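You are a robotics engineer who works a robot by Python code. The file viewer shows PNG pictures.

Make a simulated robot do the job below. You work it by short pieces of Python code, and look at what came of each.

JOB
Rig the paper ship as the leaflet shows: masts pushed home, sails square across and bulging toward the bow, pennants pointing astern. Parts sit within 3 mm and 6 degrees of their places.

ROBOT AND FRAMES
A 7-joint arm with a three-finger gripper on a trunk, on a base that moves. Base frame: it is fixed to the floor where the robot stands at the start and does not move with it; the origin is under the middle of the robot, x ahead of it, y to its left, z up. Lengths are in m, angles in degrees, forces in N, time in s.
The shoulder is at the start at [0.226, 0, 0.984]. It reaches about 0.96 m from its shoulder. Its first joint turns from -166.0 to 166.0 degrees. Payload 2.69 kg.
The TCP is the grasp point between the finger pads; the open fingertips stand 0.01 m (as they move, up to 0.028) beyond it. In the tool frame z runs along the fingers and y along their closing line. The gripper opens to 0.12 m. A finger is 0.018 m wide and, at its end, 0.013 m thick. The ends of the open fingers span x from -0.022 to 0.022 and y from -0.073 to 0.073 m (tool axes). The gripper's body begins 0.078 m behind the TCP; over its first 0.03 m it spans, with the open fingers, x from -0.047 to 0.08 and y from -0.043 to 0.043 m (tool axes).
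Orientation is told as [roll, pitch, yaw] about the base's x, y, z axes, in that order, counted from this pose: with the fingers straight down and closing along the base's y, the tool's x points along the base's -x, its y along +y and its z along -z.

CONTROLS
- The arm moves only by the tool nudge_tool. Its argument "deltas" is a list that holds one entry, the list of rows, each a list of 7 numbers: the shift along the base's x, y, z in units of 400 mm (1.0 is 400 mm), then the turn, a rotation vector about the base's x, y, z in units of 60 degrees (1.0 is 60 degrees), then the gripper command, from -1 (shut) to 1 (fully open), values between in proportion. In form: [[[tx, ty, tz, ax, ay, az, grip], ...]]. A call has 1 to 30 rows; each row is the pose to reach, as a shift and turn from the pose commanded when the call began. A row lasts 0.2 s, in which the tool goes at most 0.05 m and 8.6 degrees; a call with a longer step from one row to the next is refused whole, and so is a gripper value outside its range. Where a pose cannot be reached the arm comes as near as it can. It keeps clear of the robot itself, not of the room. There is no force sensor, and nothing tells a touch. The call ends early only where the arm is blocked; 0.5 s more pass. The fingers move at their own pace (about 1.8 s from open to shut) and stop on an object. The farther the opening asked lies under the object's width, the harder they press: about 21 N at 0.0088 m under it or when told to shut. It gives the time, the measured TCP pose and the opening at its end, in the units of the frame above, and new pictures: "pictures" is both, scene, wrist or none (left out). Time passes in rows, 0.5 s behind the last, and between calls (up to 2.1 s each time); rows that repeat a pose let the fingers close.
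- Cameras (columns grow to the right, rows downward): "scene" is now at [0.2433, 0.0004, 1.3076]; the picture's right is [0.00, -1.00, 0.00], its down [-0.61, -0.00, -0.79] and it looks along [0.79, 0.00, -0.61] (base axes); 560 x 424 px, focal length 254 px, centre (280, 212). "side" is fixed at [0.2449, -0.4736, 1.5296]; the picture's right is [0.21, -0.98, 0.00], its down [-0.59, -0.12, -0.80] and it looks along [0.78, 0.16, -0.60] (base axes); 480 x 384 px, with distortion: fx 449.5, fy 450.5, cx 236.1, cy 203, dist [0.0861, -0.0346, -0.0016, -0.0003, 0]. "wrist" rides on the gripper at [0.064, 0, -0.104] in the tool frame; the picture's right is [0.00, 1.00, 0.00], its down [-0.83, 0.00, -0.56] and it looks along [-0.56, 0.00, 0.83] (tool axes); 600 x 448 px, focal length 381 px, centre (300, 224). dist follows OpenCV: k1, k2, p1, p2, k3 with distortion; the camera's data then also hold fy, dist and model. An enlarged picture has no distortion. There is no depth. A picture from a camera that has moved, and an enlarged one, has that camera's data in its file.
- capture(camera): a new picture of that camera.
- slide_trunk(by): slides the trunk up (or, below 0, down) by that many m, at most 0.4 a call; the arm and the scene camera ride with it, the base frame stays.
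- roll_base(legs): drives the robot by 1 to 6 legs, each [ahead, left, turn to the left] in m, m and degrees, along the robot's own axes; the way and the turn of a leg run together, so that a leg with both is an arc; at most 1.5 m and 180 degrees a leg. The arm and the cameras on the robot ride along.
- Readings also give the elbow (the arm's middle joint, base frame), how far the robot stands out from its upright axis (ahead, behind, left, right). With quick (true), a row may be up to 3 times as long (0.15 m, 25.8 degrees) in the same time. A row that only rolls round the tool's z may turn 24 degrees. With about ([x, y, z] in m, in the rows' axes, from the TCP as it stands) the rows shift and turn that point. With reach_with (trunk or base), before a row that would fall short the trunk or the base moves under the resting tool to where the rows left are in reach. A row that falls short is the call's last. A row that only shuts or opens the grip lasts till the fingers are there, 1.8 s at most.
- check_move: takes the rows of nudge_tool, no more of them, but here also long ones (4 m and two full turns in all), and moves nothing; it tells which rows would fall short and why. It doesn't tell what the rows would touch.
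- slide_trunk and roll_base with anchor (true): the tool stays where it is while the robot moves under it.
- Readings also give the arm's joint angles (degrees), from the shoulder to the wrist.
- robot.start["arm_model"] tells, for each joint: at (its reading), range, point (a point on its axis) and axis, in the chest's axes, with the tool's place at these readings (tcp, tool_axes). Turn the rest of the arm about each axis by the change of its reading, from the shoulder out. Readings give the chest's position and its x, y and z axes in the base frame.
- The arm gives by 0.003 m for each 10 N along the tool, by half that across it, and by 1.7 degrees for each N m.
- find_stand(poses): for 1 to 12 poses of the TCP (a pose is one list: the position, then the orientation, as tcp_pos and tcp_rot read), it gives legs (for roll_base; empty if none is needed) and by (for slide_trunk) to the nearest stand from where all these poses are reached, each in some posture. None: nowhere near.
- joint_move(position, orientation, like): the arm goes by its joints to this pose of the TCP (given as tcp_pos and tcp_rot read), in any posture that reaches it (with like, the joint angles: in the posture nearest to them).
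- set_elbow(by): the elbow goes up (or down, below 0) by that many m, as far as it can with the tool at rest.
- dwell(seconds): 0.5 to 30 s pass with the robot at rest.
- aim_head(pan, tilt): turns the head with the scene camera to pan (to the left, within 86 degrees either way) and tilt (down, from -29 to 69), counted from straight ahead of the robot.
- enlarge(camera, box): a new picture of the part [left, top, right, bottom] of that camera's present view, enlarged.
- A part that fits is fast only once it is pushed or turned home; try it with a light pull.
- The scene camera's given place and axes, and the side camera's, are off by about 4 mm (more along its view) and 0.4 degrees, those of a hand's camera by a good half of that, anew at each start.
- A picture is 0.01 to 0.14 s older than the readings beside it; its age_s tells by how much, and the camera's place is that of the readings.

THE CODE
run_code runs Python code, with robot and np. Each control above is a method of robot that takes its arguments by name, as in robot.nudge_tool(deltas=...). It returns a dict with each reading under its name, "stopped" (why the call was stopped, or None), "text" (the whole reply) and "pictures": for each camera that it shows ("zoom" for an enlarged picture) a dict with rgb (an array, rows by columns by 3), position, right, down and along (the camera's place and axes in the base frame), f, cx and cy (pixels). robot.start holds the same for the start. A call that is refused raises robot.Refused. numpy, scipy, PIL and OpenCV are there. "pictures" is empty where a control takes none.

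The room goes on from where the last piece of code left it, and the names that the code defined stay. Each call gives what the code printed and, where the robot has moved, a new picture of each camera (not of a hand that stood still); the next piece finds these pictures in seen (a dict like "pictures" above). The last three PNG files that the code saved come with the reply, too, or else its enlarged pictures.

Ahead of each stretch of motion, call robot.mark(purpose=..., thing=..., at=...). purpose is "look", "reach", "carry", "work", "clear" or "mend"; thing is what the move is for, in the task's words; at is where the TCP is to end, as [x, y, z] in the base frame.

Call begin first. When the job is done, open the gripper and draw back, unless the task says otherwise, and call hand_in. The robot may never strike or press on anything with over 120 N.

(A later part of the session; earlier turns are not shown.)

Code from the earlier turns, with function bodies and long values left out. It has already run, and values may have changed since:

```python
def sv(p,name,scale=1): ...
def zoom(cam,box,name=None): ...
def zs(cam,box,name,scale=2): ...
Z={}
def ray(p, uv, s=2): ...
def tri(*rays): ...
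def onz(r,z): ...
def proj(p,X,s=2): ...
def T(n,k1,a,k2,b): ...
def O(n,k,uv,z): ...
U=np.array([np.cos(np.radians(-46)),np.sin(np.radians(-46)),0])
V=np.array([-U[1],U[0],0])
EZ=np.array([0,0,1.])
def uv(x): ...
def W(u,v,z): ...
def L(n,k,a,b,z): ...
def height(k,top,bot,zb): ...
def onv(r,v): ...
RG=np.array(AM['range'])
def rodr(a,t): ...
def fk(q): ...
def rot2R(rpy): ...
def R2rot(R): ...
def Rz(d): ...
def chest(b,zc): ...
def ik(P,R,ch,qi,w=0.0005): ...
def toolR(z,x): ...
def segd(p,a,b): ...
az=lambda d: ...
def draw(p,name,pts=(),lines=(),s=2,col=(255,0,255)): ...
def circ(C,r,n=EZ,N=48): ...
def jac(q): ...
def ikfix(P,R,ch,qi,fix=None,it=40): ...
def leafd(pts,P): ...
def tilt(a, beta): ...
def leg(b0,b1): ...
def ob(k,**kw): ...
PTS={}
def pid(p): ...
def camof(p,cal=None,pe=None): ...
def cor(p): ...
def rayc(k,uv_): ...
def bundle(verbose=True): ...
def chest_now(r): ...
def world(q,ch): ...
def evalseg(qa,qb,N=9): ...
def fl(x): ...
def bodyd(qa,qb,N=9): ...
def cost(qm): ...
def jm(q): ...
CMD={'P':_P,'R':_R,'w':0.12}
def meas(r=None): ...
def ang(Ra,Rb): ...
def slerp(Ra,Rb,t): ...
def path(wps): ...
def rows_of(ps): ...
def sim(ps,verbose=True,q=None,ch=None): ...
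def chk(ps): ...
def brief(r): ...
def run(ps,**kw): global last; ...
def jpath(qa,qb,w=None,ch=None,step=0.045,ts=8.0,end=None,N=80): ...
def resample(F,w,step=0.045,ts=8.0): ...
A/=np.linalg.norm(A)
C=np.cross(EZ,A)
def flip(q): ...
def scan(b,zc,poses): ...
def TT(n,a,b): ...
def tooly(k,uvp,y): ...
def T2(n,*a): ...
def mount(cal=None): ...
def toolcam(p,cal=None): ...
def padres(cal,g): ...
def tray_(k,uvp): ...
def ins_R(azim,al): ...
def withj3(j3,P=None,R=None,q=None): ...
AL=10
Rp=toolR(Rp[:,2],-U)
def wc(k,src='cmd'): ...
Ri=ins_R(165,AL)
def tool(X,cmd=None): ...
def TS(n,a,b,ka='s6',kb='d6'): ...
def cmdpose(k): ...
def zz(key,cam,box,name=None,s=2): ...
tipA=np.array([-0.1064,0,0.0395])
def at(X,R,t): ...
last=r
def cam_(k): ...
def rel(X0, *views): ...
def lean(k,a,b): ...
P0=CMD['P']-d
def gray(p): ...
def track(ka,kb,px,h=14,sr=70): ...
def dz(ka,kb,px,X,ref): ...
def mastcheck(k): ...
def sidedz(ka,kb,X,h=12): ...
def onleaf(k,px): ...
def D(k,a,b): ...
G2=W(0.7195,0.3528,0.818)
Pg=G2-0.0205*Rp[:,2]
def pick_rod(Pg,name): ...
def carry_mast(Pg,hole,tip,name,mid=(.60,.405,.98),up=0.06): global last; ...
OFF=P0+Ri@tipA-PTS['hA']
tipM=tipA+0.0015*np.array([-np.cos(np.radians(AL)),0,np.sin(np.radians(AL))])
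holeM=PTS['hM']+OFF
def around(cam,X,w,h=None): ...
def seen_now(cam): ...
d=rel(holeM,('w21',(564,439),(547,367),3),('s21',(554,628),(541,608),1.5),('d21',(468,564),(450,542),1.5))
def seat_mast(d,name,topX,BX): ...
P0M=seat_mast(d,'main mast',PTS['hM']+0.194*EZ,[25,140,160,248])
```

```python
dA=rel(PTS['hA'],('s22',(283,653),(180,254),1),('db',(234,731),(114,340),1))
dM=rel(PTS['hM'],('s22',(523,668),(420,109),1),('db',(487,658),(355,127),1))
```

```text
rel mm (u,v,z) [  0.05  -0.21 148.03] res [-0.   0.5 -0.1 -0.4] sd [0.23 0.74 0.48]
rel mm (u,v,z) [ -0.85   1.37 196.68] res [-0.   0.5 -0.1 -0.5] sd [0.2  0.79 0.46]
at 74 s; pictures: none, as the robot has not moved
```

```python
BXM=[25,140,160,248];topM=PTS['hM']+0.194*EZ
robot.mark(purpose='mend',thing='main mast',at=fl(P0M-0.0235*EZ))
run(path([(None,None,0.0),(P0M+0.003*EZ,None,None,0.008),(None,None,None),(P0M-0.004*EZ,None,None,0.0035),(P0M-0.019*EZ,None,None,0.005),(P0M-0.029*EZ,None,None,0.002),(None,None,None)]))
zz('dc','side',BXM)
robot.mark(purpose='work',thing='main mast',at=fl(P0M-0.0245*EZ))
run(path([(P0M-0.0248*EZ,None,None,0.002),(None,None,0.0087),(None,None,None)]))
zz('dd','side',BXM)
run(path([(CMD['P']+0.003*az(-15),None,None,0.001)]))
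zz('de','side',BXM,'a.png',1)
for k in['db','dc','dd','de']:print(k,'top',sidedz('da',k,topM),'hand',sidedz('da',k,CMD['P']+CMD['R']@np.array([0.01,-0.02,-0.025])))
```

```text
t 77.1 tcp [0.3393 0.467  0.9519] dev mm(u,v,z) [ 0.7 -1.7  4.4] rot dev 0.51 w 0.0095 q [55.3, 71.7, -79.5, 97.7, 132.8, -41.7, 120.9] elbow [0.7607 0.1083 0.9227] chest z 1.0302 stopped None
t 78.5 tcp [0.3387 0.4674 0.9506] dev mm(u,v,z) [ 0.1 -1.3 -1.1] rot dev 0.23 w 0.0096 q [55.3, 72.2, -79.7, 97.8, 132.6, -41.8, 121.6] elbow [0.7619 0.1146 0.9247] chest z 1.0301 stopped None
t 79.5 tcp [0.3415 0.4668 0.9508] dev mm(u,v,z) [-0.  -1.1 -0.9] rot dev 0.23 w 0.0096 q [55.5, 72.1, -79.6, 97.8, 132.7, -42.0, 121.5] elbow [0.7596 0.1092 0.9265] chest z 1.0301 stopped None
db top (2.7, -3.18, 0.99) hand (3.06, 0.59, 0.97)
dc top (-0.13, -1.85, 0.99) hand (0.32, 1.36, 0.97)
dd top (-0.13, -2.35, 0.97) hand (-0.44, 0.82, 0.96)
de top (0.51, 0.08, 0.99) hand (0.0, 3.16, 0.96)
at 80 s; pictures: scene, wrist, side, a.png
```

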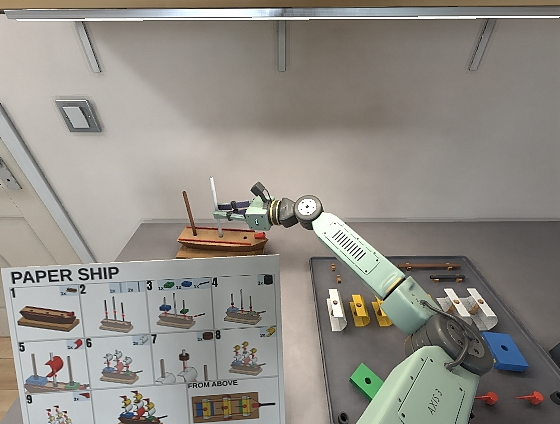

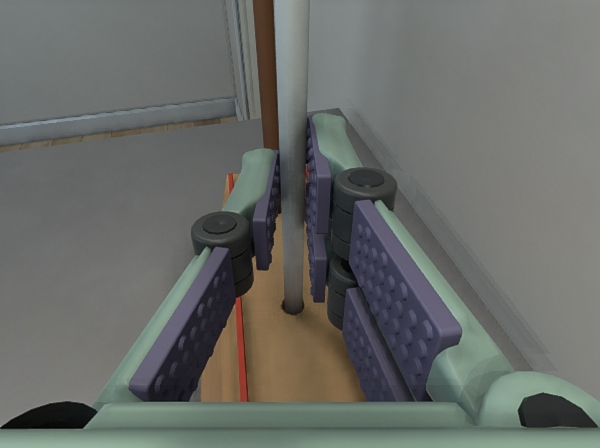

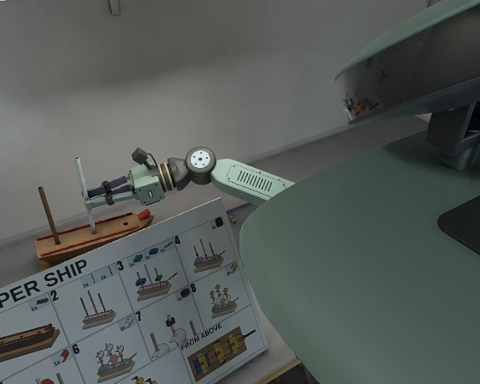

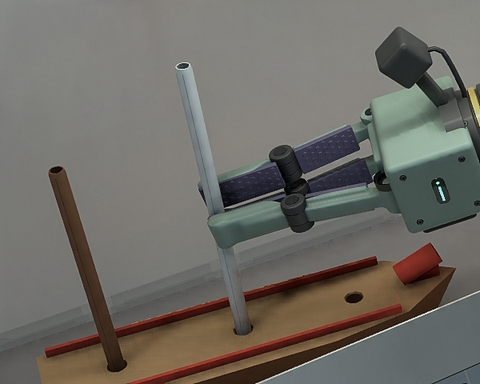

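```python
robot.mark(purpose='clear',thing='main mast',at=fl(CMD['P']+0.04*az(-15)))
run(path([(None,None,0.026)]))
zz('df','side',BXM,'a.png',1)
for k in['dd','de','df']:print(k,'top',sidedz('da',k,topM),track('db',k,(355,127),h=10,sr=30)[0])
sh=track('db','df',(355,127),h=10,sr=30)[0]
zz('s23','scene',[165,165,285,256]);s1=track('s22','s23',(420,109),h=10,sr=30)[0]-track('s22','s23',(747,682),h=10,sr=30)[0]
dM=rel(PTS['hM'],('s22',(523,668),np.array((420,109))+s1,1),('db',(487,658),np.array((355,127))+sh,1))
```

```text
t 80.3 tcp [0.3416 0.4669 0.9509] dev mm(u,v,z) [ 0.  -1.  -0.8] rot dev 0.23 w 0.026 q [55.5, 72.1, -79.6, 97.8, 132.7, -42.0, 121.5] elbow [0.7596 0.1092 0.9265] chest z 1.0301 stopped None
dd top (-0.13, -2.35, 0.97) [4.4776 7.9921]
de top (0.51, 0.08, 0.99) [11.4239  4.2893]
df top (-1.86, -6.69, 0.96) [-7.4307 16.5935]
rel mm (u,v,z) [ -1.55  14.65 186.22] res [-0.3  5.2 -1.1 -5.3] sd [0.2  0.82 0.48]
at 81 s; pictures: scene, wrist, side, a.png
```

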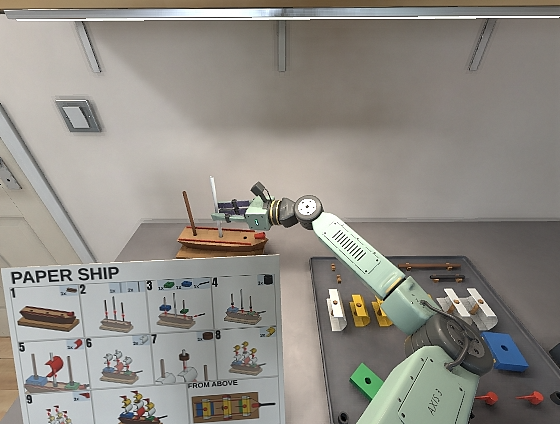

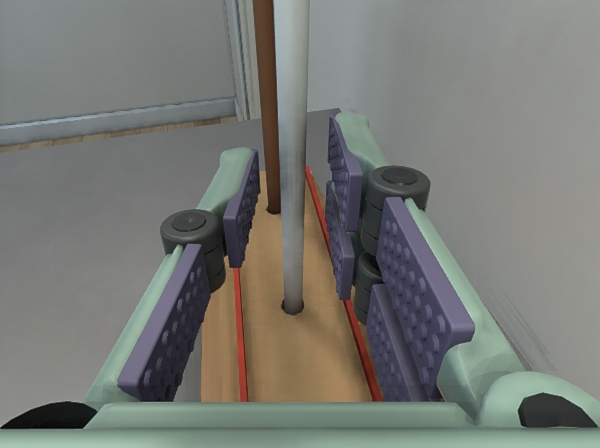

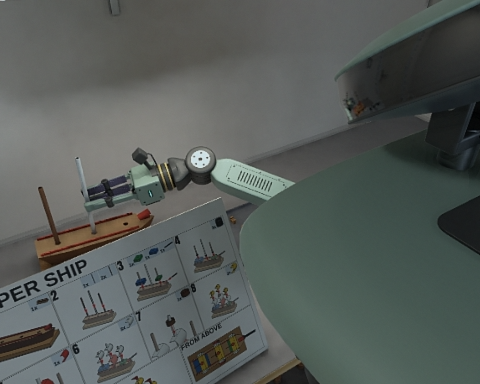

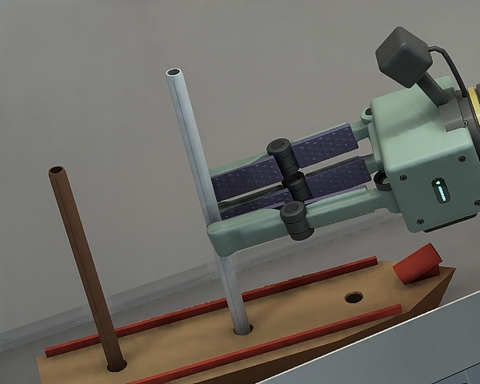

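```python
for i in range(4):
    zz('dg','side',BXM);zz('s24','scene',[165,165,285,256])
    print(track('db','dg',(355,127),h=10,sr=30),track('s22','s24',(420,109),h=10,sr=30)[0],track('s22','s24',(747,682),h=10,sr=30)[0],'aft',track('db','dg',(114,340),h=10,sr=30)[0])
print('s23',track('s22','s23',(420,109),h=10,sr=30)[0])
sv(Z['s24'],'a.png',1)
```

```text
(array([14.6277,  3.9514]), np.float32(0.9782116)) [14.439   3.5184] [-0.3037 -3.1575] aft [-0.0626 -0.0139]
(array([14.6273,  3.9467]), np.float32(0.9785134)) [14.4344  3.5159] [-0.3223 -3.165 ] aft [-0.0505 -0.0165]
(array([14.6203,  3.9508]), np.float32(0.97894436)) [14.438   3.5147] [-0.3079 -3.1626] aft [-0.0502 -0.0238]
(array([14.6179,  3.9456]), np.float32(0.9785729)) [14.436   3.5161] [-0.3144 -3.1728] aft [-0.0484 -0.0239]
s23 [14.4426  3.5197]
at 81 s; pictures: a.png
```

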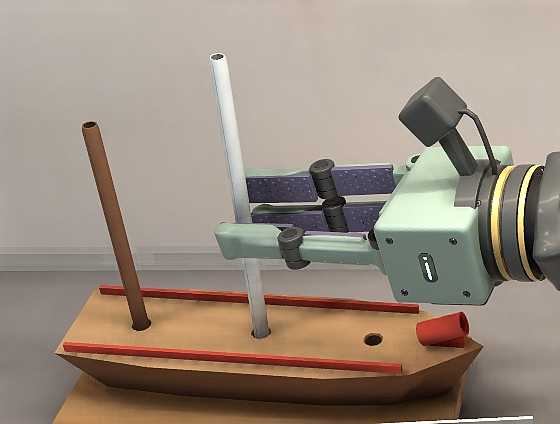

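```python
robot.mark(purpose='mend',thing='main mast',at=fl(P0M-0.0235*EZ))
run(path([(P0M-0.0245*EZ,None,0.014,0.001),(None,None,None),(None,None,None),(None,None,0.0)]))
zz('dh','side',BXM);print('gripped',track('db','dh',(355,127),h=10,sr=30)[0])
run(path([(P0M+0.002*EZ,None,None,0.008),(None,None,None),(P0M-0.004*EZ,None,None,0.003),(P0M-0.019*EZ,None,None,0.005),(P0M-0.030*EZ,None,None,0.002),(None,None,None)]))
zz('di','side',BXM);print('pressed',track('db','di',(355,127),h=10,sr=30)[0])
robot.mark(purpose='clear',thing='main mast',at=fl(CMD['P']+0.04*az(-15)))
run(path([(P0M-0.026*EZ,None,None,0.004),(None,None,0.026)]))
for i in range(3):
    zz('dj','side',BXM);print('released',track('db','dj',(355,127),h=10,sr=30)[0])
c=cor(Z['db']);print('upright would be',proj(c,PTS['hM']+0.195*EZ)-proj(c,PTS['hM'])+np.array((487,658))-np.array((355,127)))
sv(Z['dj'],'a.png',1)
```

```text
t 83.1 tcp [0.3375 0.4672 0.9509] dev mm(u,v,z) [-1.2 -1.4 -1.1] rot dev 0.16 w 0.0091 q [55.2, 72.1, -79.6, 97.7, 132.5, -41.9, 121.5] elbow [0.7598 0.1111 0.9261] chest z 1.0301 stopped None
gripped [4.4962 6.8891]
t 86.6 tcp [0.3384 0.4676 0.9522] dev mm(u,v,z) [-0.3 -1.1  5.7] rot dev 0.29 w 0.0091 q [55.2, 71.9, -79.7, 97.6, 132.9, -41.7, 120.9] elbow [0.7592 0.1123 0.9266] chest z 1.0316 stopped None
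pressed [6.9381 7.5465]
t 87.5 tcp [0.3391 0.4674 0.9493] dev mm(u,v,z) [ 0.4 -1.2 -1.2] rot dev 0.24 w 0.0256 q [55.2, 72.1, -79.7, 97.6, 132.7, -41.9, 121.1] elbow [0.7604 0.1106 0.9237] chest z 1.0305 stopped None
released [4.464  8.7516]
released [4.4569 8.7373]
released [4.4539 8.7437]
upright would be [5.5559 5.8717]
at 88 s; pictures: scene, wrist, side, a.png
```

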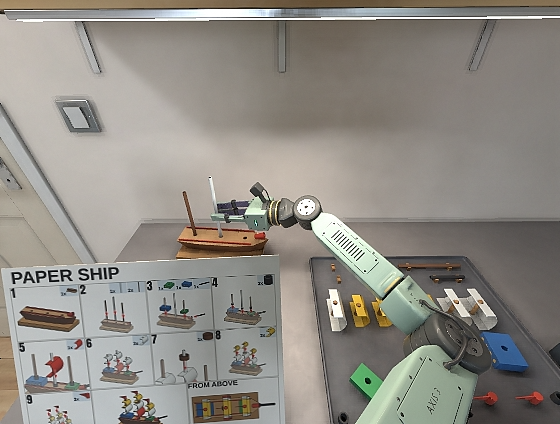

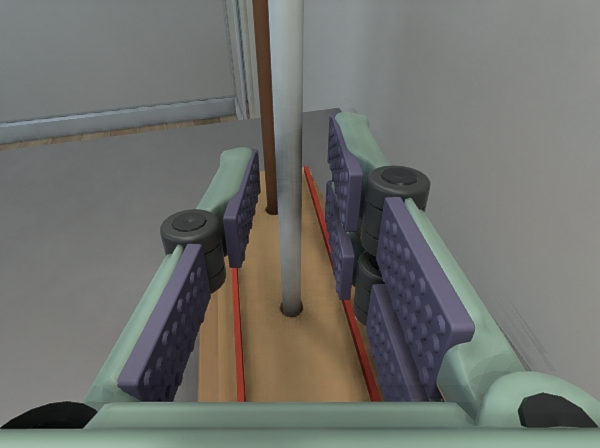

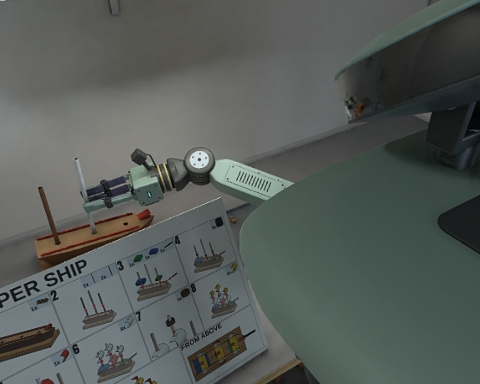

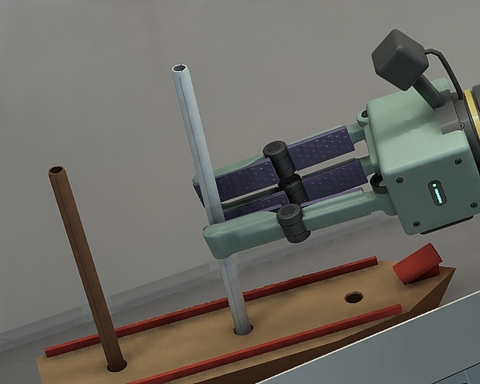

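```python
MID=RG.mean(1);HALF=(RG[:,1]-RG[:,0])/2
def nullstep(q,P,R,ch,gain=0.35):
    # the arm seems to ease joints back from the last fifth of their range
    ex=np.sign(q-MID)*np.maximum(0,np.abs(q-MID)-0.8*HALF)
    if not ex.any():return q
    J=jac(q)[3];n=np.linalg.svd(J)[2][-1]
    return ikfix(P,R,ch,np.clip(q-n*(n@ex)*gain*2,RG[:,0],RG[:,1]))[0]
def sim(ps,verbose=True,q=None,ch=None):
    ch=ch or chest_now(last);q=np.array(last['joint angles']) if q is None else q;lf=9;em=0;top=0;mg=999;ez=9
    for P,R,w in ps:
        q,e,pts=ikfix(P,R,ch,q);q=nullstep(q,P,R,ch);pts=world(q,ch)[2]
        lf=min(lf,leafd(pts,P));em=max(em,e);mg=min(mg,np.minimum(q-RG[:,0],RG[:,1]-q).min());ez=min(ez,pts[3][2])
        if uv(pts[5])[1]>0.31:top=max(top,pts[5][2])
    if verbose:print('sim: n',len(ps),'q',np.round(q),'elbow',uv(pts[3]),'min elbow z %.3f leaf %.3f err %.4f wrist top %.3f margin %.0f'%(ez,lf,em,top,mg))
    return q
G3=W(0.8225-0.0005+0.1706-0.110,0.3945,0.818);Pg=G3-0.0205*Rp[:,2]
Pc=CMD['P'].copy()
ps=path([(Pc+0.04*az(-15)+0.010*EZ,None,None,0.025),(W(.50,.42,1.0),Ri,None),(W(.72,.40,.97),slerp(Rp,Ri,.5),None),(Pg+0.06*EZ,Rp,None),(Pg+0.022*EZ,Rp,None,0.022)]);sim(ps)
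robot.mark(purpose='reach',thing='fore mast',at=fl(Pg))
run(ps)
zz('dk','side',BXM);print('main top',track('db','dk',(355,127),h=10,sr=30)[0],'aft top',track('db','dk',(114,340),h=10,sr=30)[0])
zz('w25','wrist',[150,20,450,330],'a.png')
```

```text
sim: n 19 q [ 71. 102. -96.  74.  93. -88.  93.] elbow [0.8198 0.0333 1.0989] min elbow z 0.915 leaf 0.186 err 0.0000 wrist top 1.167 margin 18
t 91.7 tcp [0.8802 0.3943 0.8599] dev mm(u,v,z) [ 1.2 -0.2 -0.3] rot dev 0.22 w 0.0256 q [71.3, 102.7, -97.3, 74.8, 94.1, -86.8, 92.8] elbow [0.8198 0.0314 1.1058] chest z 1.0303 stopped None
main top [4.4996 8.7415] aft top [-0.0511 -0.0189]
at 92 s; pictures: scene, wrist, side, a.png
```

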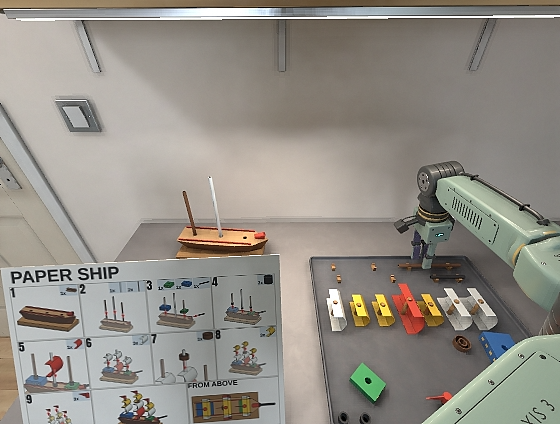

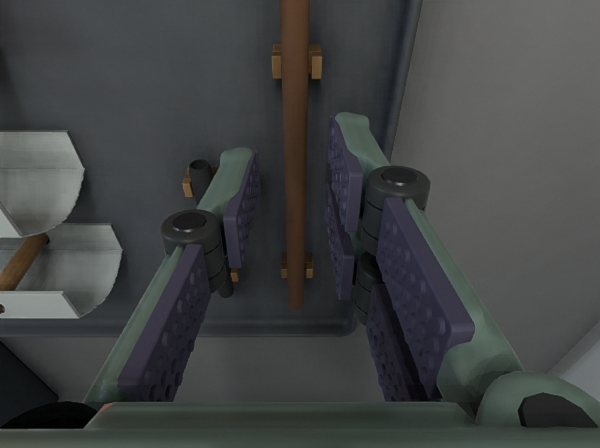

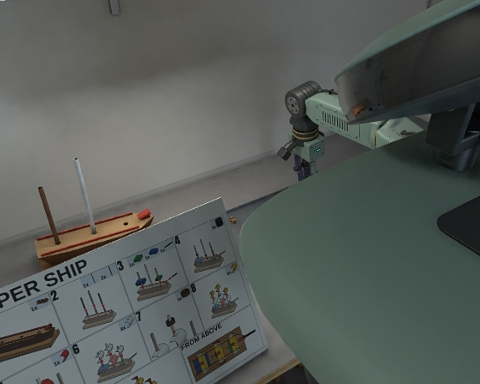

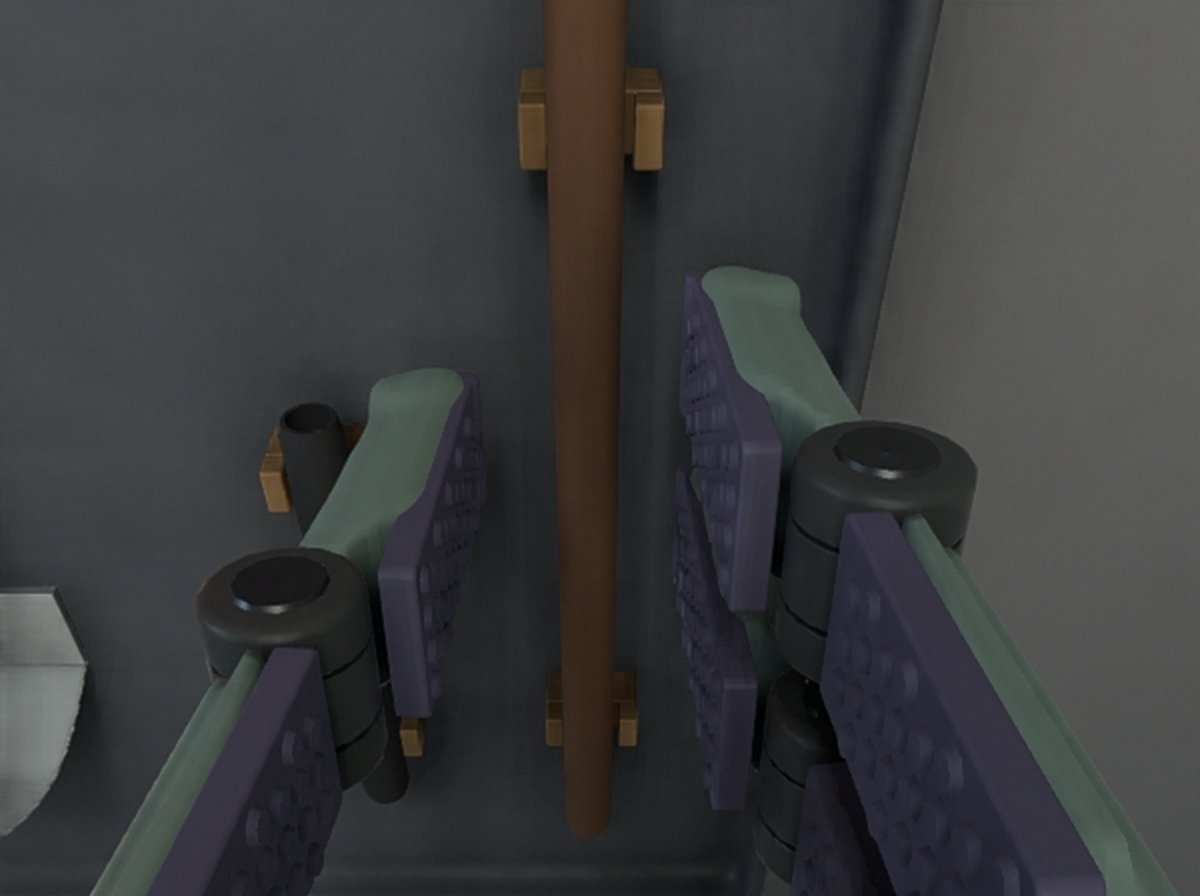

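```python
G3=G3+0.0025*U+0.001*V;Pg=G3-0.0205*Rp[:,2]
OFFM=P0M+Ri@tipM-PTS['hM'];print(OFFM@U,OFFM@V,OFFM[2])
holeF=PTS['hF']+(OFF+OFFM)/2
for azim in[145,155,165,175]:
    Rq=ins_R(azim,AL)
    ps=path([(Pg,None,None),(Pg+0.045*EZ,None,None,0.035),(W(.70,.405,.98),slerp(Rp,Rq,.55),None),(at(holeF+0.10*A-0.02*C+0.065*EZ,Rq,tipA),Rq,None),(at(holeF+0.025*A+0.045*EZ,Rq,tipA),None,None),(at(holeF+0.008*EZ,Rq,tipA),None,None,0.02),(at(holeF-0.028*EZ,Rq,tipA),None,None,0.01)])
    print(azim,end=' ');sim(ps)
```

```text
9.719320662292293e-05 0.0025088729133967216 0.0031066352865352087
145 sim: n 25 q [ 71.  82. -91. 114. 124. -16. 137.] elbow [0.82   0.0376 0.979 ] min elbow z 0.967 leaf 0.181 err 0.0000 wrist top 1.164 margin 20
155 sim: n 25 q [ 66.  69. -80. 106. 123. -39. 130.] elbow [0.7912 0.0528 0.9053] min elbow z 0.905 leaf 0.201 err 0.0000 wrist top 1.164 margin 20
165 sim: n 24 q [ 60.  65. -72.  96. 128. -55. 121.] elbow [0.7651 0.0796 0.8866] min elbow z 0.887 leaf 0.185 err 0.0000 wrist top 1.165 margin 20
175 sim: n 24 q [ 52.  63. -65.  85. 130. -70. 116.] elbow [0.7359 0.1116 0.8816] min elbow z 0.882 leaf 0.166 err 0.0000 wrist top 1.165 margin 18
at 92 s; pictures: none, as the robot has not moved
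```

```python
Ri=ins_R(149,AL)
pick_rod(Pg,'fore mast')
ps=path([(Pg+0.012*EZ,None,None,0.012),(Pg+0.045*EZ,None,None,0.035),(W(.70,.405,.98),slerp(Rp,Ri,.55),None),(at(holeF+0.10*A-0.03*C+0.065*EZ,Ri,tipA),Ri,None),(at(holeF+0.02*A-0.008*C+0.045*EZ,Ri,tipA),None,None),(at(holeF+0.008*EZ,Ri,tipA),None,None,0.02)]);sim(ps)
robot.mark(purpose='carry',thing='fore mast',at=fl(at(holeF-0.023*EZ,Ri,tipA)))
run(ps)
zz('w26','wrist',[230,290,370,400],'a.png',1);zz('s26','scene',[200,190,293,260],'b.png');zz('d26','side',[85,175,165,240],'c.png')
```

```text
t 93.2 tcp [0.8827 0.3936 0.8373] dev mm(u,v,z) [ 1.2 -1.9 -0.9] rot dev 0.25 w 0.0093 q [71.3, 100.8, -98.1, 74.9, 92.4, -85.4, 93.0] elbow [0.8198 0.032  1.0917] chest z 1.0303 stopped None
sim: n 20 q [ 69.  79. -83. 111. 123. -27. 139.] elbow [0.8129 0.046  0.9631] min elbow z 0.955 leaf 0.195 err 0.0000 wrist top 1.164 margin 20
t 97.7 tcp [0.4073 0.4546 0.9823] dev mm(u,v,z) [ 0.6 -0.9 -0.6] rot dev 0.20 w 0.0093 q [68.8, 77.1, -82.1, 111.7, 120.2, -28.1, 140.9] elbow [0.8111 0.0464 0.9532] chest z 1.0291 stopped None
at 98 s; pictures: scene, wrist, side, a.png, b.png, c.png
```

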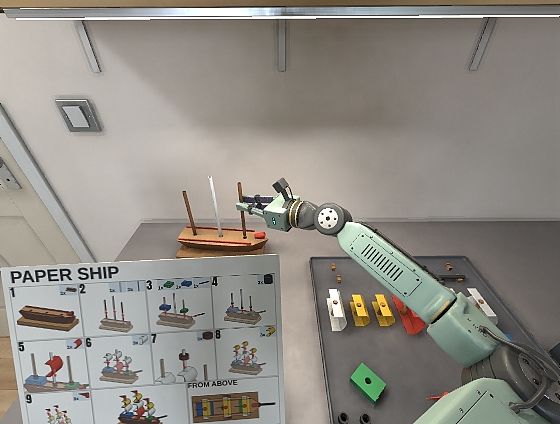

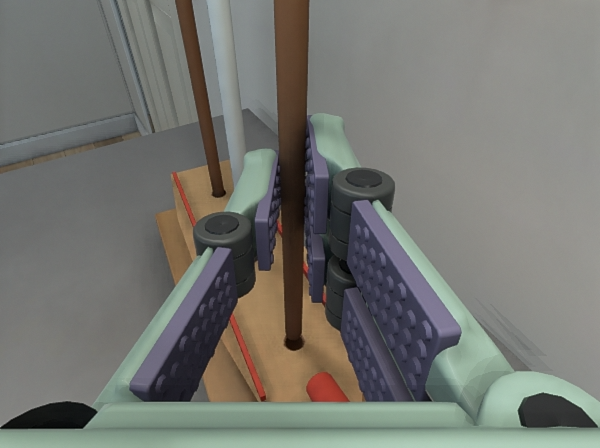

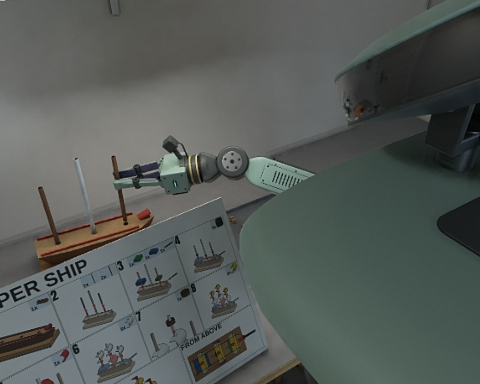

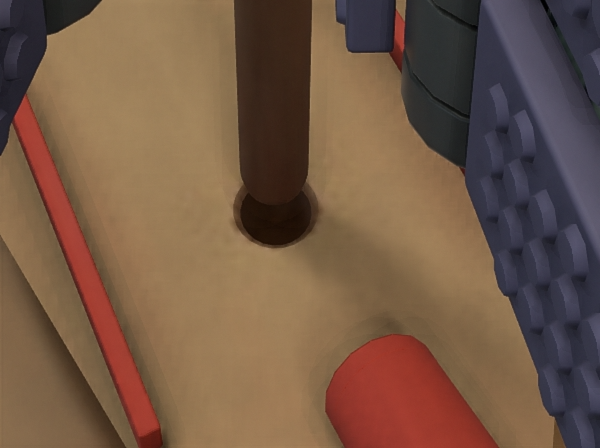

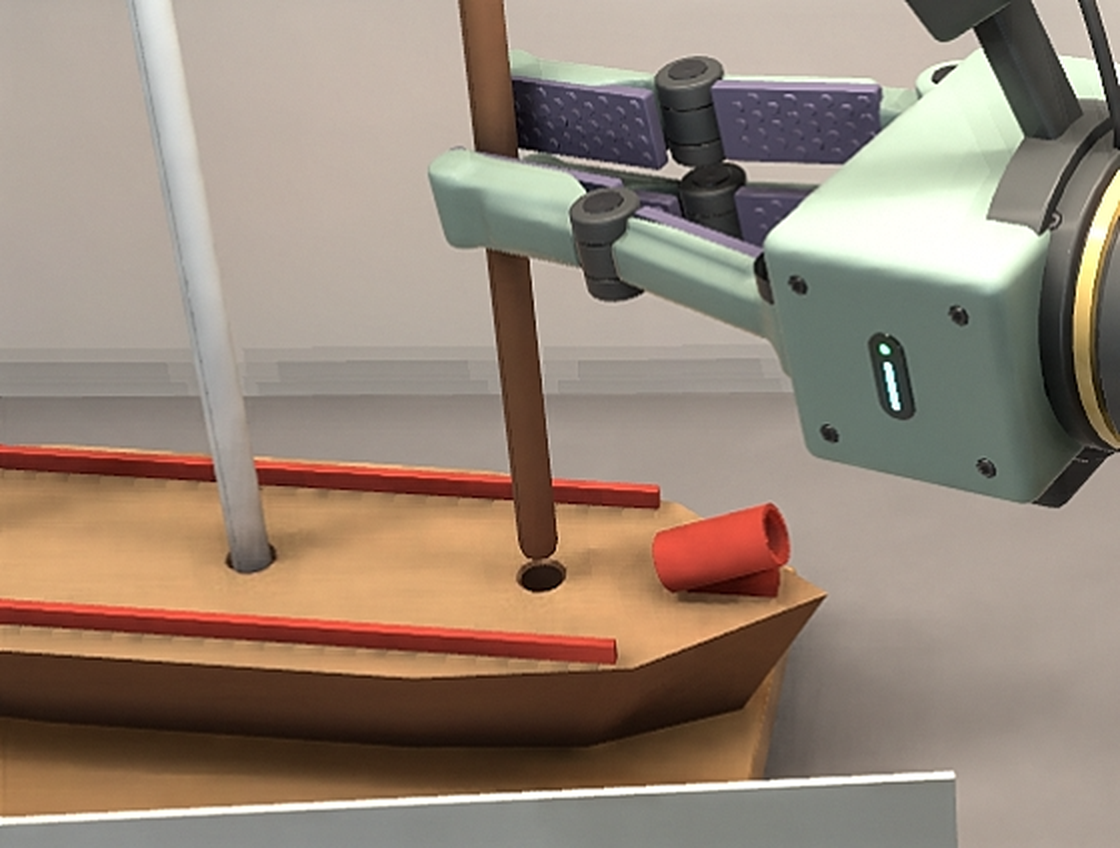

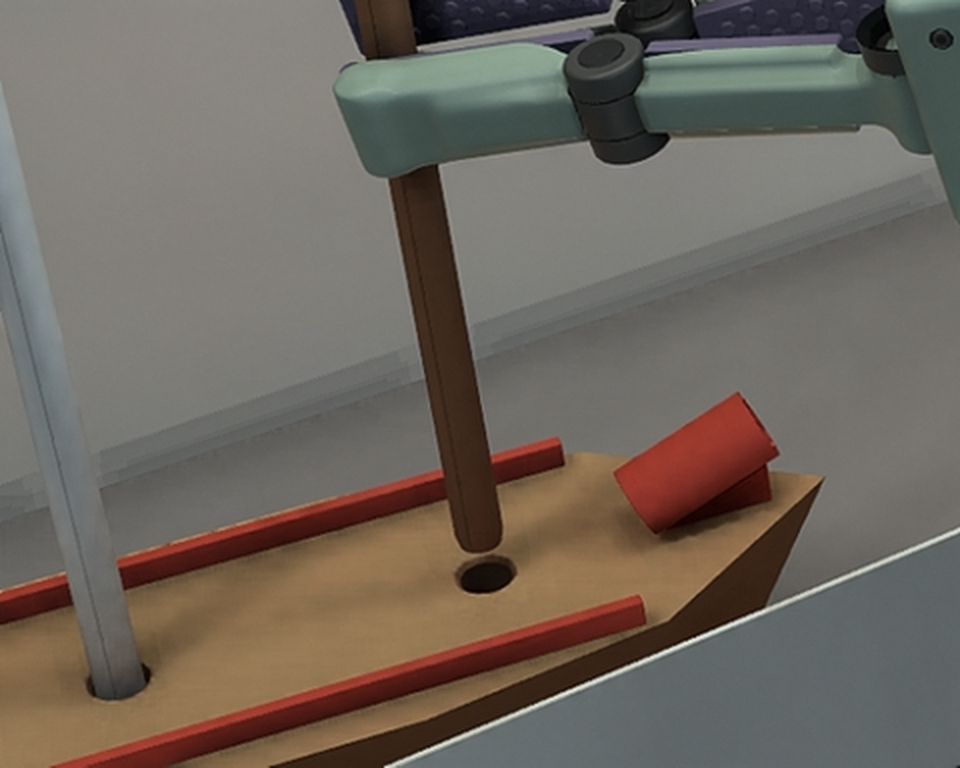

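```python
d=rel(holeF,('w26',(552,421),(548,359),3),('s26',(541,576),(538,548),1.5),('d26',(486,575),(479,538),1.5))
assert np.linalg.norm(d[:2])<0.003
P0F=CMD['P']-d
robot.mark(purpose='work',thing='fore mast',at=fl(P0F-0.023*EZ))
assert run(path([(P0F+0.003*EZ,None,None,0.005),(P0F+0.0015*EZ,None,None,0.002),(P0F-0.007*EZ,None,None,0.003)]))
assert (meas()[0]-CMD['P'])[2]<0.003
run(path([(P0F-0.019*EZ,None,None,0.005),(P0F-0.029*EZ,None,None,0.002),(None,None,None)]))
BXF=[65,145,175,233]
zz('d27','side',BXF,'a.png');zz('s27','scene',[200,175,300,251],'b.png')
```

```text
rel mm (u,v,z) [ 0.16 -0.32  9.22] res [ 0.1 -0.9  0.2 -0.1  1.1  0.8] sd [0.18 0.24 0.33]
t 99.3 tcp [0.4061 0.4543 0.9659] dev mm(u,v,z) [-0.5 -1.5 -0.8] rot dev 0.20 w 0.0093 q [69.1, 76.0, -83.8, 111.6, 120.5, -27.5, 138.7] elbow [0.8113 0.0449 0.9447] chest z 1.0307 stopped None
t 101.3 tcp [0.4072 0.4536 0.9483] dev mm(u,v,z) [ 0.7 -2.2  3.6] rot dev 0.52 w 0.0093 q [69.4, 73.5, -85.0, 111.4, 119.5, -27.3, 136.7] elbow [0.808  0.0398 0.9292] chest z 1.0306 stopped None
at 101 s; pictures: scene, wrist, side, a.png, b.png
```

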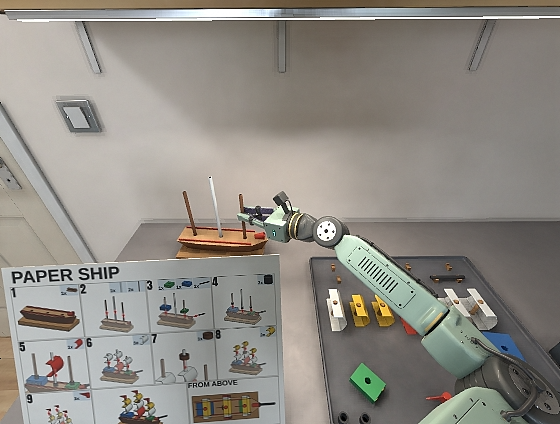

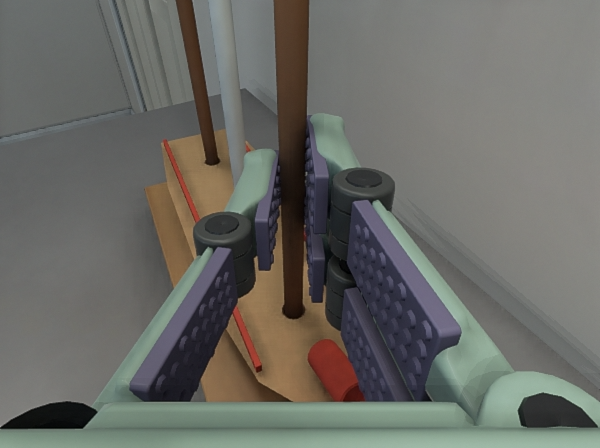

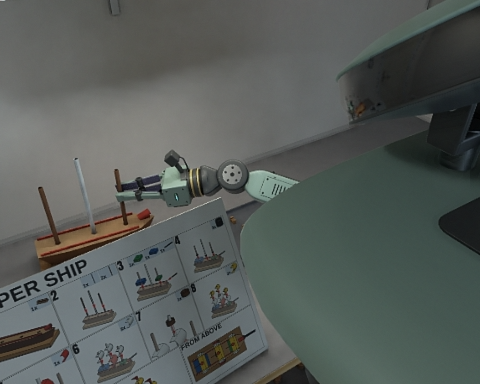

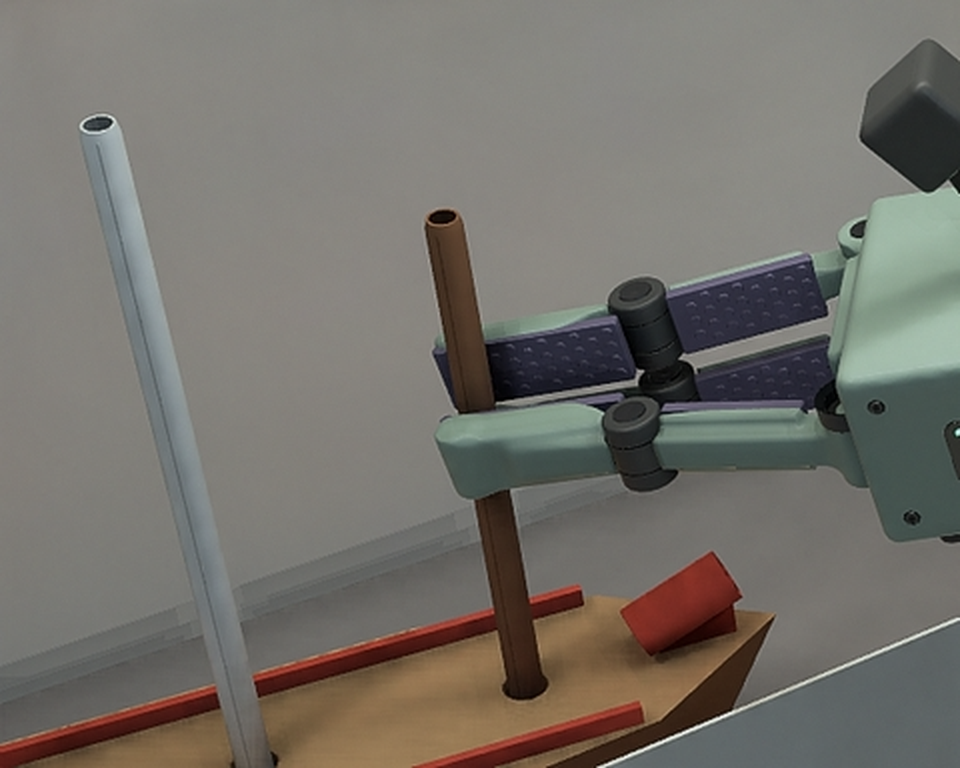

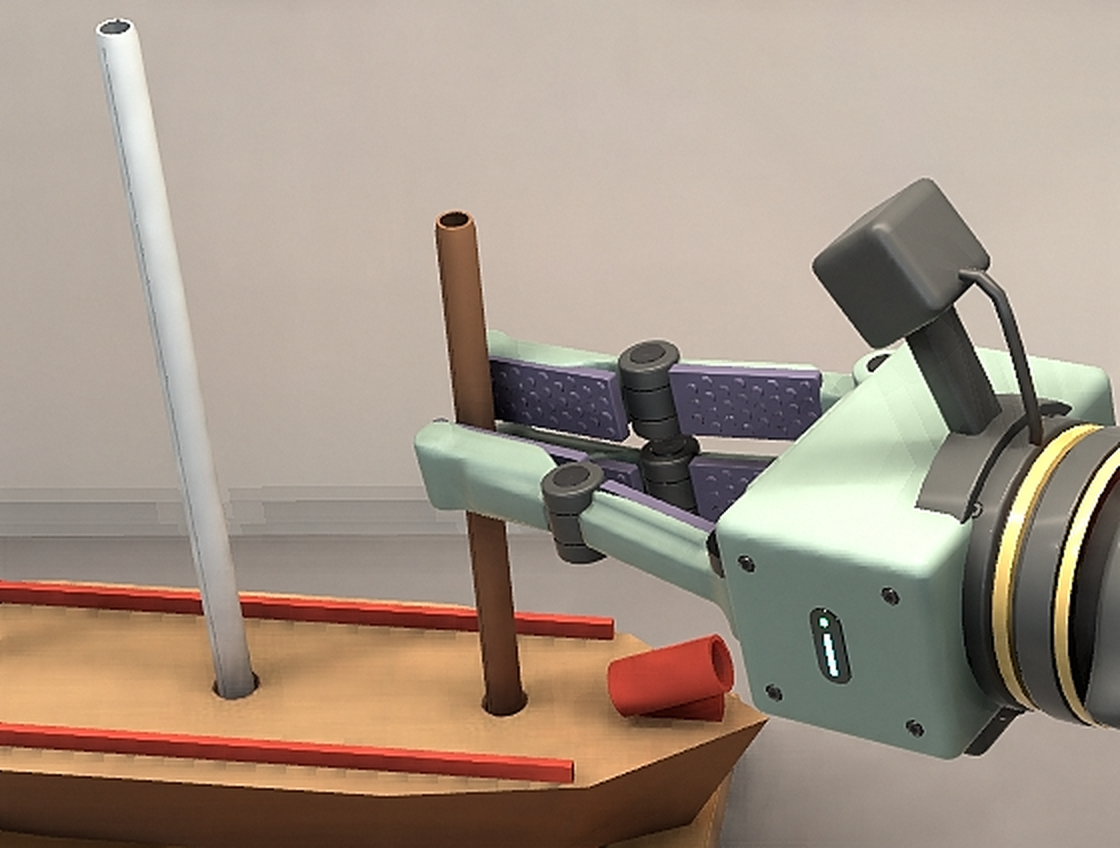

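```python
dF=rel(PTS['hF'],('s27',(505,702),(455,218),1),('d27',(525,685),(442,217),1))
robot.mark(purpose='clear',thing='fore mast',at=fl(CMD['P']+0.04*az(-31)))
run(path([(P0F-0.0255*EZ,None,None,0.004)]))
zz('d28','side',BXF);print('eased',track('d27','d28',(442,217),h=10,sr=30)[0])
run(path([(None,None,0.026)]))
for i in range(2):
    zz('d28','side',BXF);print('released',track('d27','d28',(442,217),h=10,sr=30)[0])
zz('s28','scene',[200,175,300,251]);s1=track('s27','s28',(455,218),h=10,sr=30)[0]-track('s27','s28',(115,27),h=10,sr=30)[0];sh=track('d27','d28',(442,217),h=10,sr=30)[0]
dF=rel(PTS['hF'],('s27',(505,702),np.array((455,218))+s1,1),('d27',(525,685),np.array((442,217))+sh,1))
zz('w28','wrist',[270,300,410,406],'a.png')
```

```text
rel mm (u,v,z) [  0.7   -0.26 148.11] res [-0.   1.3 -0.4 -1.4] sd [0.17 0.75 0.49]
t 101.7 tcp [0.4069 0.4538 0.9484] dev mm(u,v,z) [ 0.3 -2.   0.2] rot dev 0.43 w 0.0093 q [69.4, 73.8, -85.0, 111.5, 119.3, -27.3, 137.0] elbow [0.8096 0.0394 0.9312] chest z 1.0303 stopped None
eased [-2.1883  0.0671]
t 102.5 tcp [0.406  0.454  0.9467] dev mm(u,v,z) [-0.5 -1.9 -1.5] rot dev 0.29 w 0.0266 q [69.4, 74.0, -85.2, 111.5, 119.4, -27.4, 137.4] elbow [0.8078 0.0413 0.9331] chest z 1.03 stopped None
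released [-4.9026 -0.0881]
released [-4.9096 -0.0964]
rel mm (u,v,z) [ -0.2    0.82 147.86] res [-0.   1.3 -0.4 -1.4] sd [0.17 0.75 0.49]
at 103 s; pictures: scene, wrist, side, a.png
```

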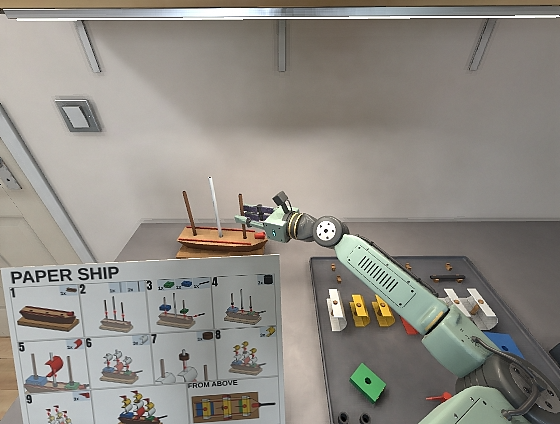

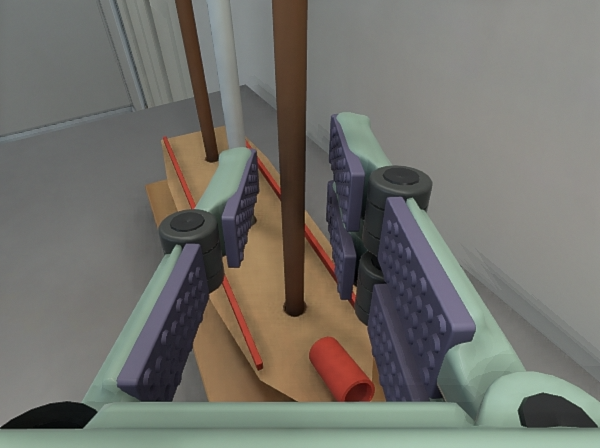

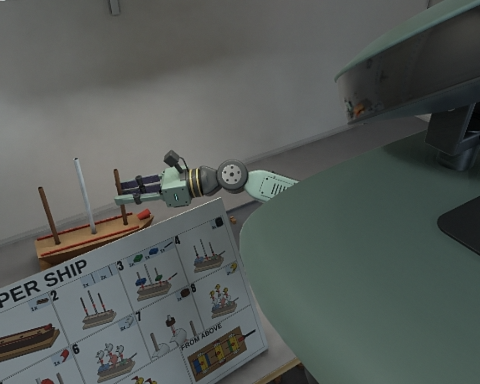

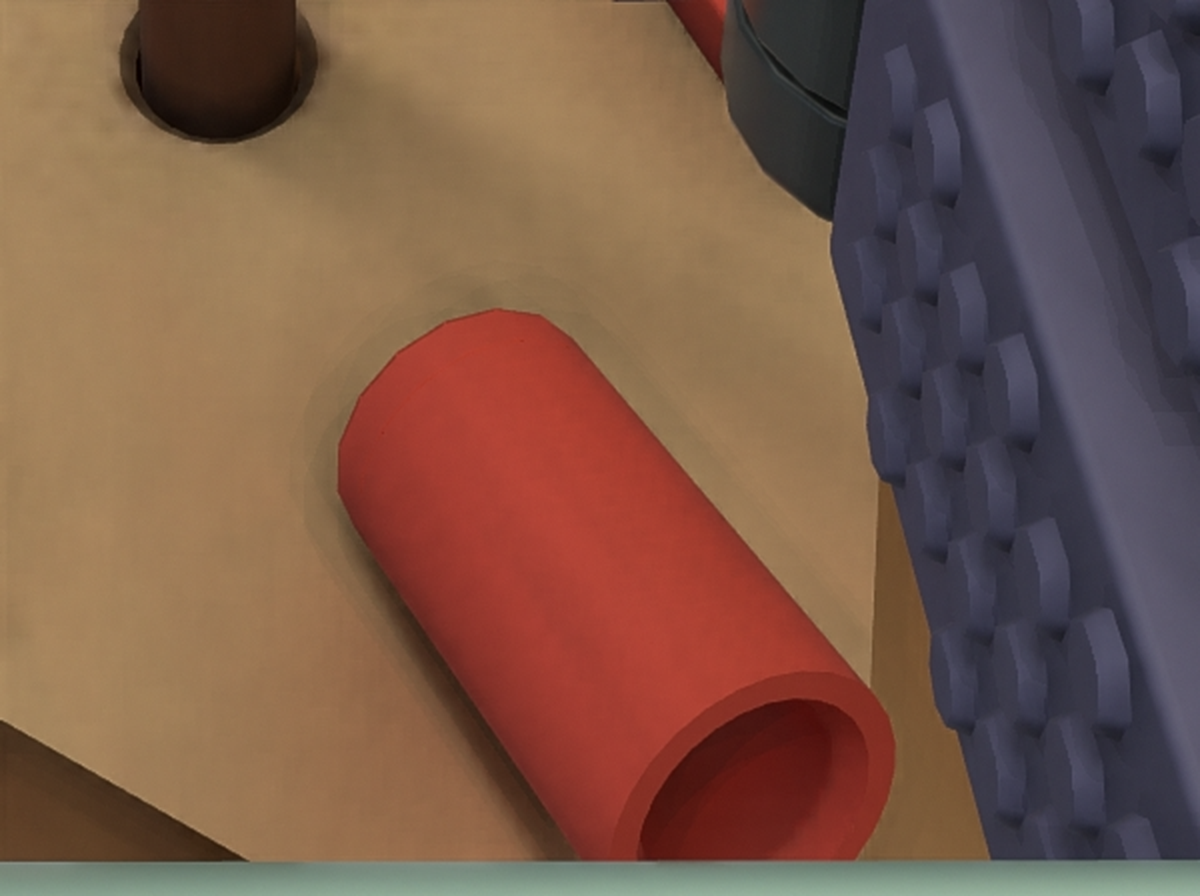

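```python
robot.mark(purpose='work',thing='fore mast',at=fl(P0F-0.0245*EZ))
run(path([(None,None,0.0),(P0F-0.034*EZ,None,None,0.002),(None,None,None)]))
topF=PTS['hF']+0.147*EZ;hx=lambda:CMD['P']+CMD['R']@np.array([0.01,-0.02,-0.025])
zz('d29','side',BXF);print('pressed top',sidedz('d28','d29',topF),'body',track('d28','d29',(895,460),h=30,sr=50)[0])
run(path([(P0F-0.0265*EZ,None,None,0.003),(None,None,0.0086),(None,None,None),(P0F-0.022*EZ,None,None,0.0012)]))
zz('d30','side',BXF,'a.png',1);print('pulled top',sidedz('d28','d30',topF),'body',track('d28','d30',(895,460),h=30,sr=50)[0])
```

```text
t 104.7 tcp [0.4067 0.4537 0.9465] dev mm(u,v,z) [ 0.2 -2.1  6.8] rot dev 1.05 w 0.0094 q [69.6, 72.9, -85.3, 111.6, 119.0, -26.9, 136.6] elbow [0.8085 0.0385 0.9285] chest z 1.0291 stopped None
pressed top (-0.29, 1.17, 1.0) body [4.    8.495]
t 106.9 tcp [0.4058 0.4565 0.9515] dev mm(u,v,z) [-0.7  0.7 -0.2] rot dev 0.10 w 0.0094 q [69.3, 73.8, -84.6, 111.4, 119.3, -27.8, 137.4] elbow [0.8097 0.042  0.9355] chest z 1.0302 stopped None
pulled top (4.98, 0.2, 0.99) body [ -0.3696 -11.5   ]
at 107 s; pictures: scene, wrist, side, a.png
```

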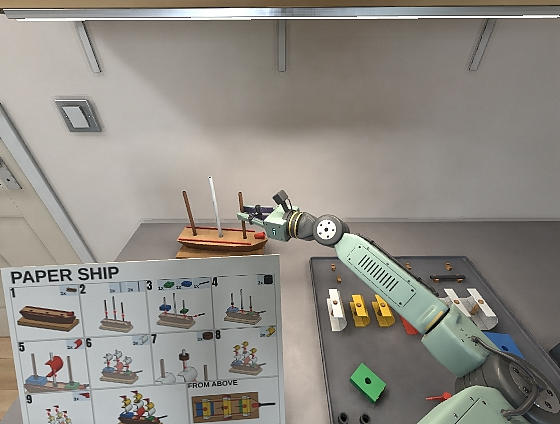

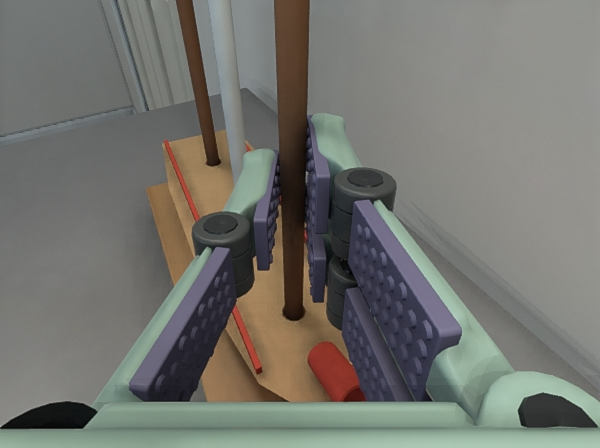

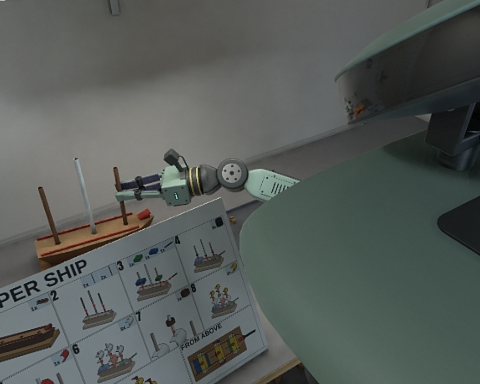

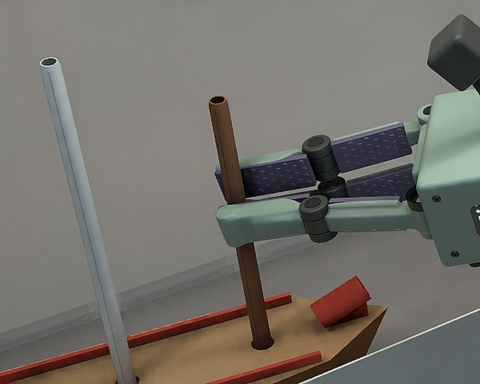

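```python
robot.mark(purpose='mend',thing='fore mast',at=fl(P0F-0.027*EZ))
run(path([(None,None,0.0),(P0F-0.001*EZ,None,None,0.008),(None,None,None),(P0F-0.008*EZ,None,None,0.0035),(P0F-0.023*EZ,None,None,0.005),(P0F-0.0315*EZ,None,None,0.002),(None,None,None)]))
zz('d31','side',BXF);print('pressed top',sidedz('d28','d31',topF),'body',track('d28','d31',(895,460),h=30,sr=50)[0])
robot.mark(purpose='work',thing='fore mast',at=fl(P0F-0.0245*EZ))
run(path([(P0F-0.028*EZ,None,None,0.003),(None,None,0.0092),(None,None,None),(P0F-0.0245*EZ,None,None,0.0012)]))
zz('d32','side',BXF);print('pulled top',sidedz('d28','d32',topF),'body',track('d28','d32',(895,460),h=30,sr=50)[0])
zz('w32','wrist',[220,100,380,320],'b.png',1)
for k in['w16','w18']:print(k,[np.round(track(k,'w32',px,h=22,sr=34)[0],1) for px in[(450,500),(700,90),(690,320)]])
```

```text
t 110.7 tcp [0.4063 0.4547 0.9469] dev mm(u,v,z) [-0.3 -1.1  4.7] rot dev 0.53 w 0.0094 q [69.5, 73.4, -85.4, 111.3, 120.0, -27.2, 135.9] elbow [0.8068 0.0397 0.9309] chest z 1.0305 stopped None
pressed top (-0.27, 1.32, 0.99) body [4.     8.1808]
t 112.3 tcp [0.4064 0.4541 0.9483] dev mm(u,v,z) [-0.2 -1.8 -0.9] rot dev 0.15 w 0.0094 q [69.4, 74.3, -85.3, 111.5, 119.9, -27.2, 137.1] elbow [0.808  0.0434 0.9348] chest z 1.0293 stopped None
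pulled top (0.02, 0.06, 1.0) body [ 0.0497 -1.8426]
w16 [array([-0.9, -1.8]), array([ 2.2, 13.1]), array([ 1. , -1.1])]
w18 [array([ 0.8, -0.6]), array([ 1. , 12.9]), array([-0.8, -1. ])]
at 112 s; pictures: scene, wrist, side, b.png
```

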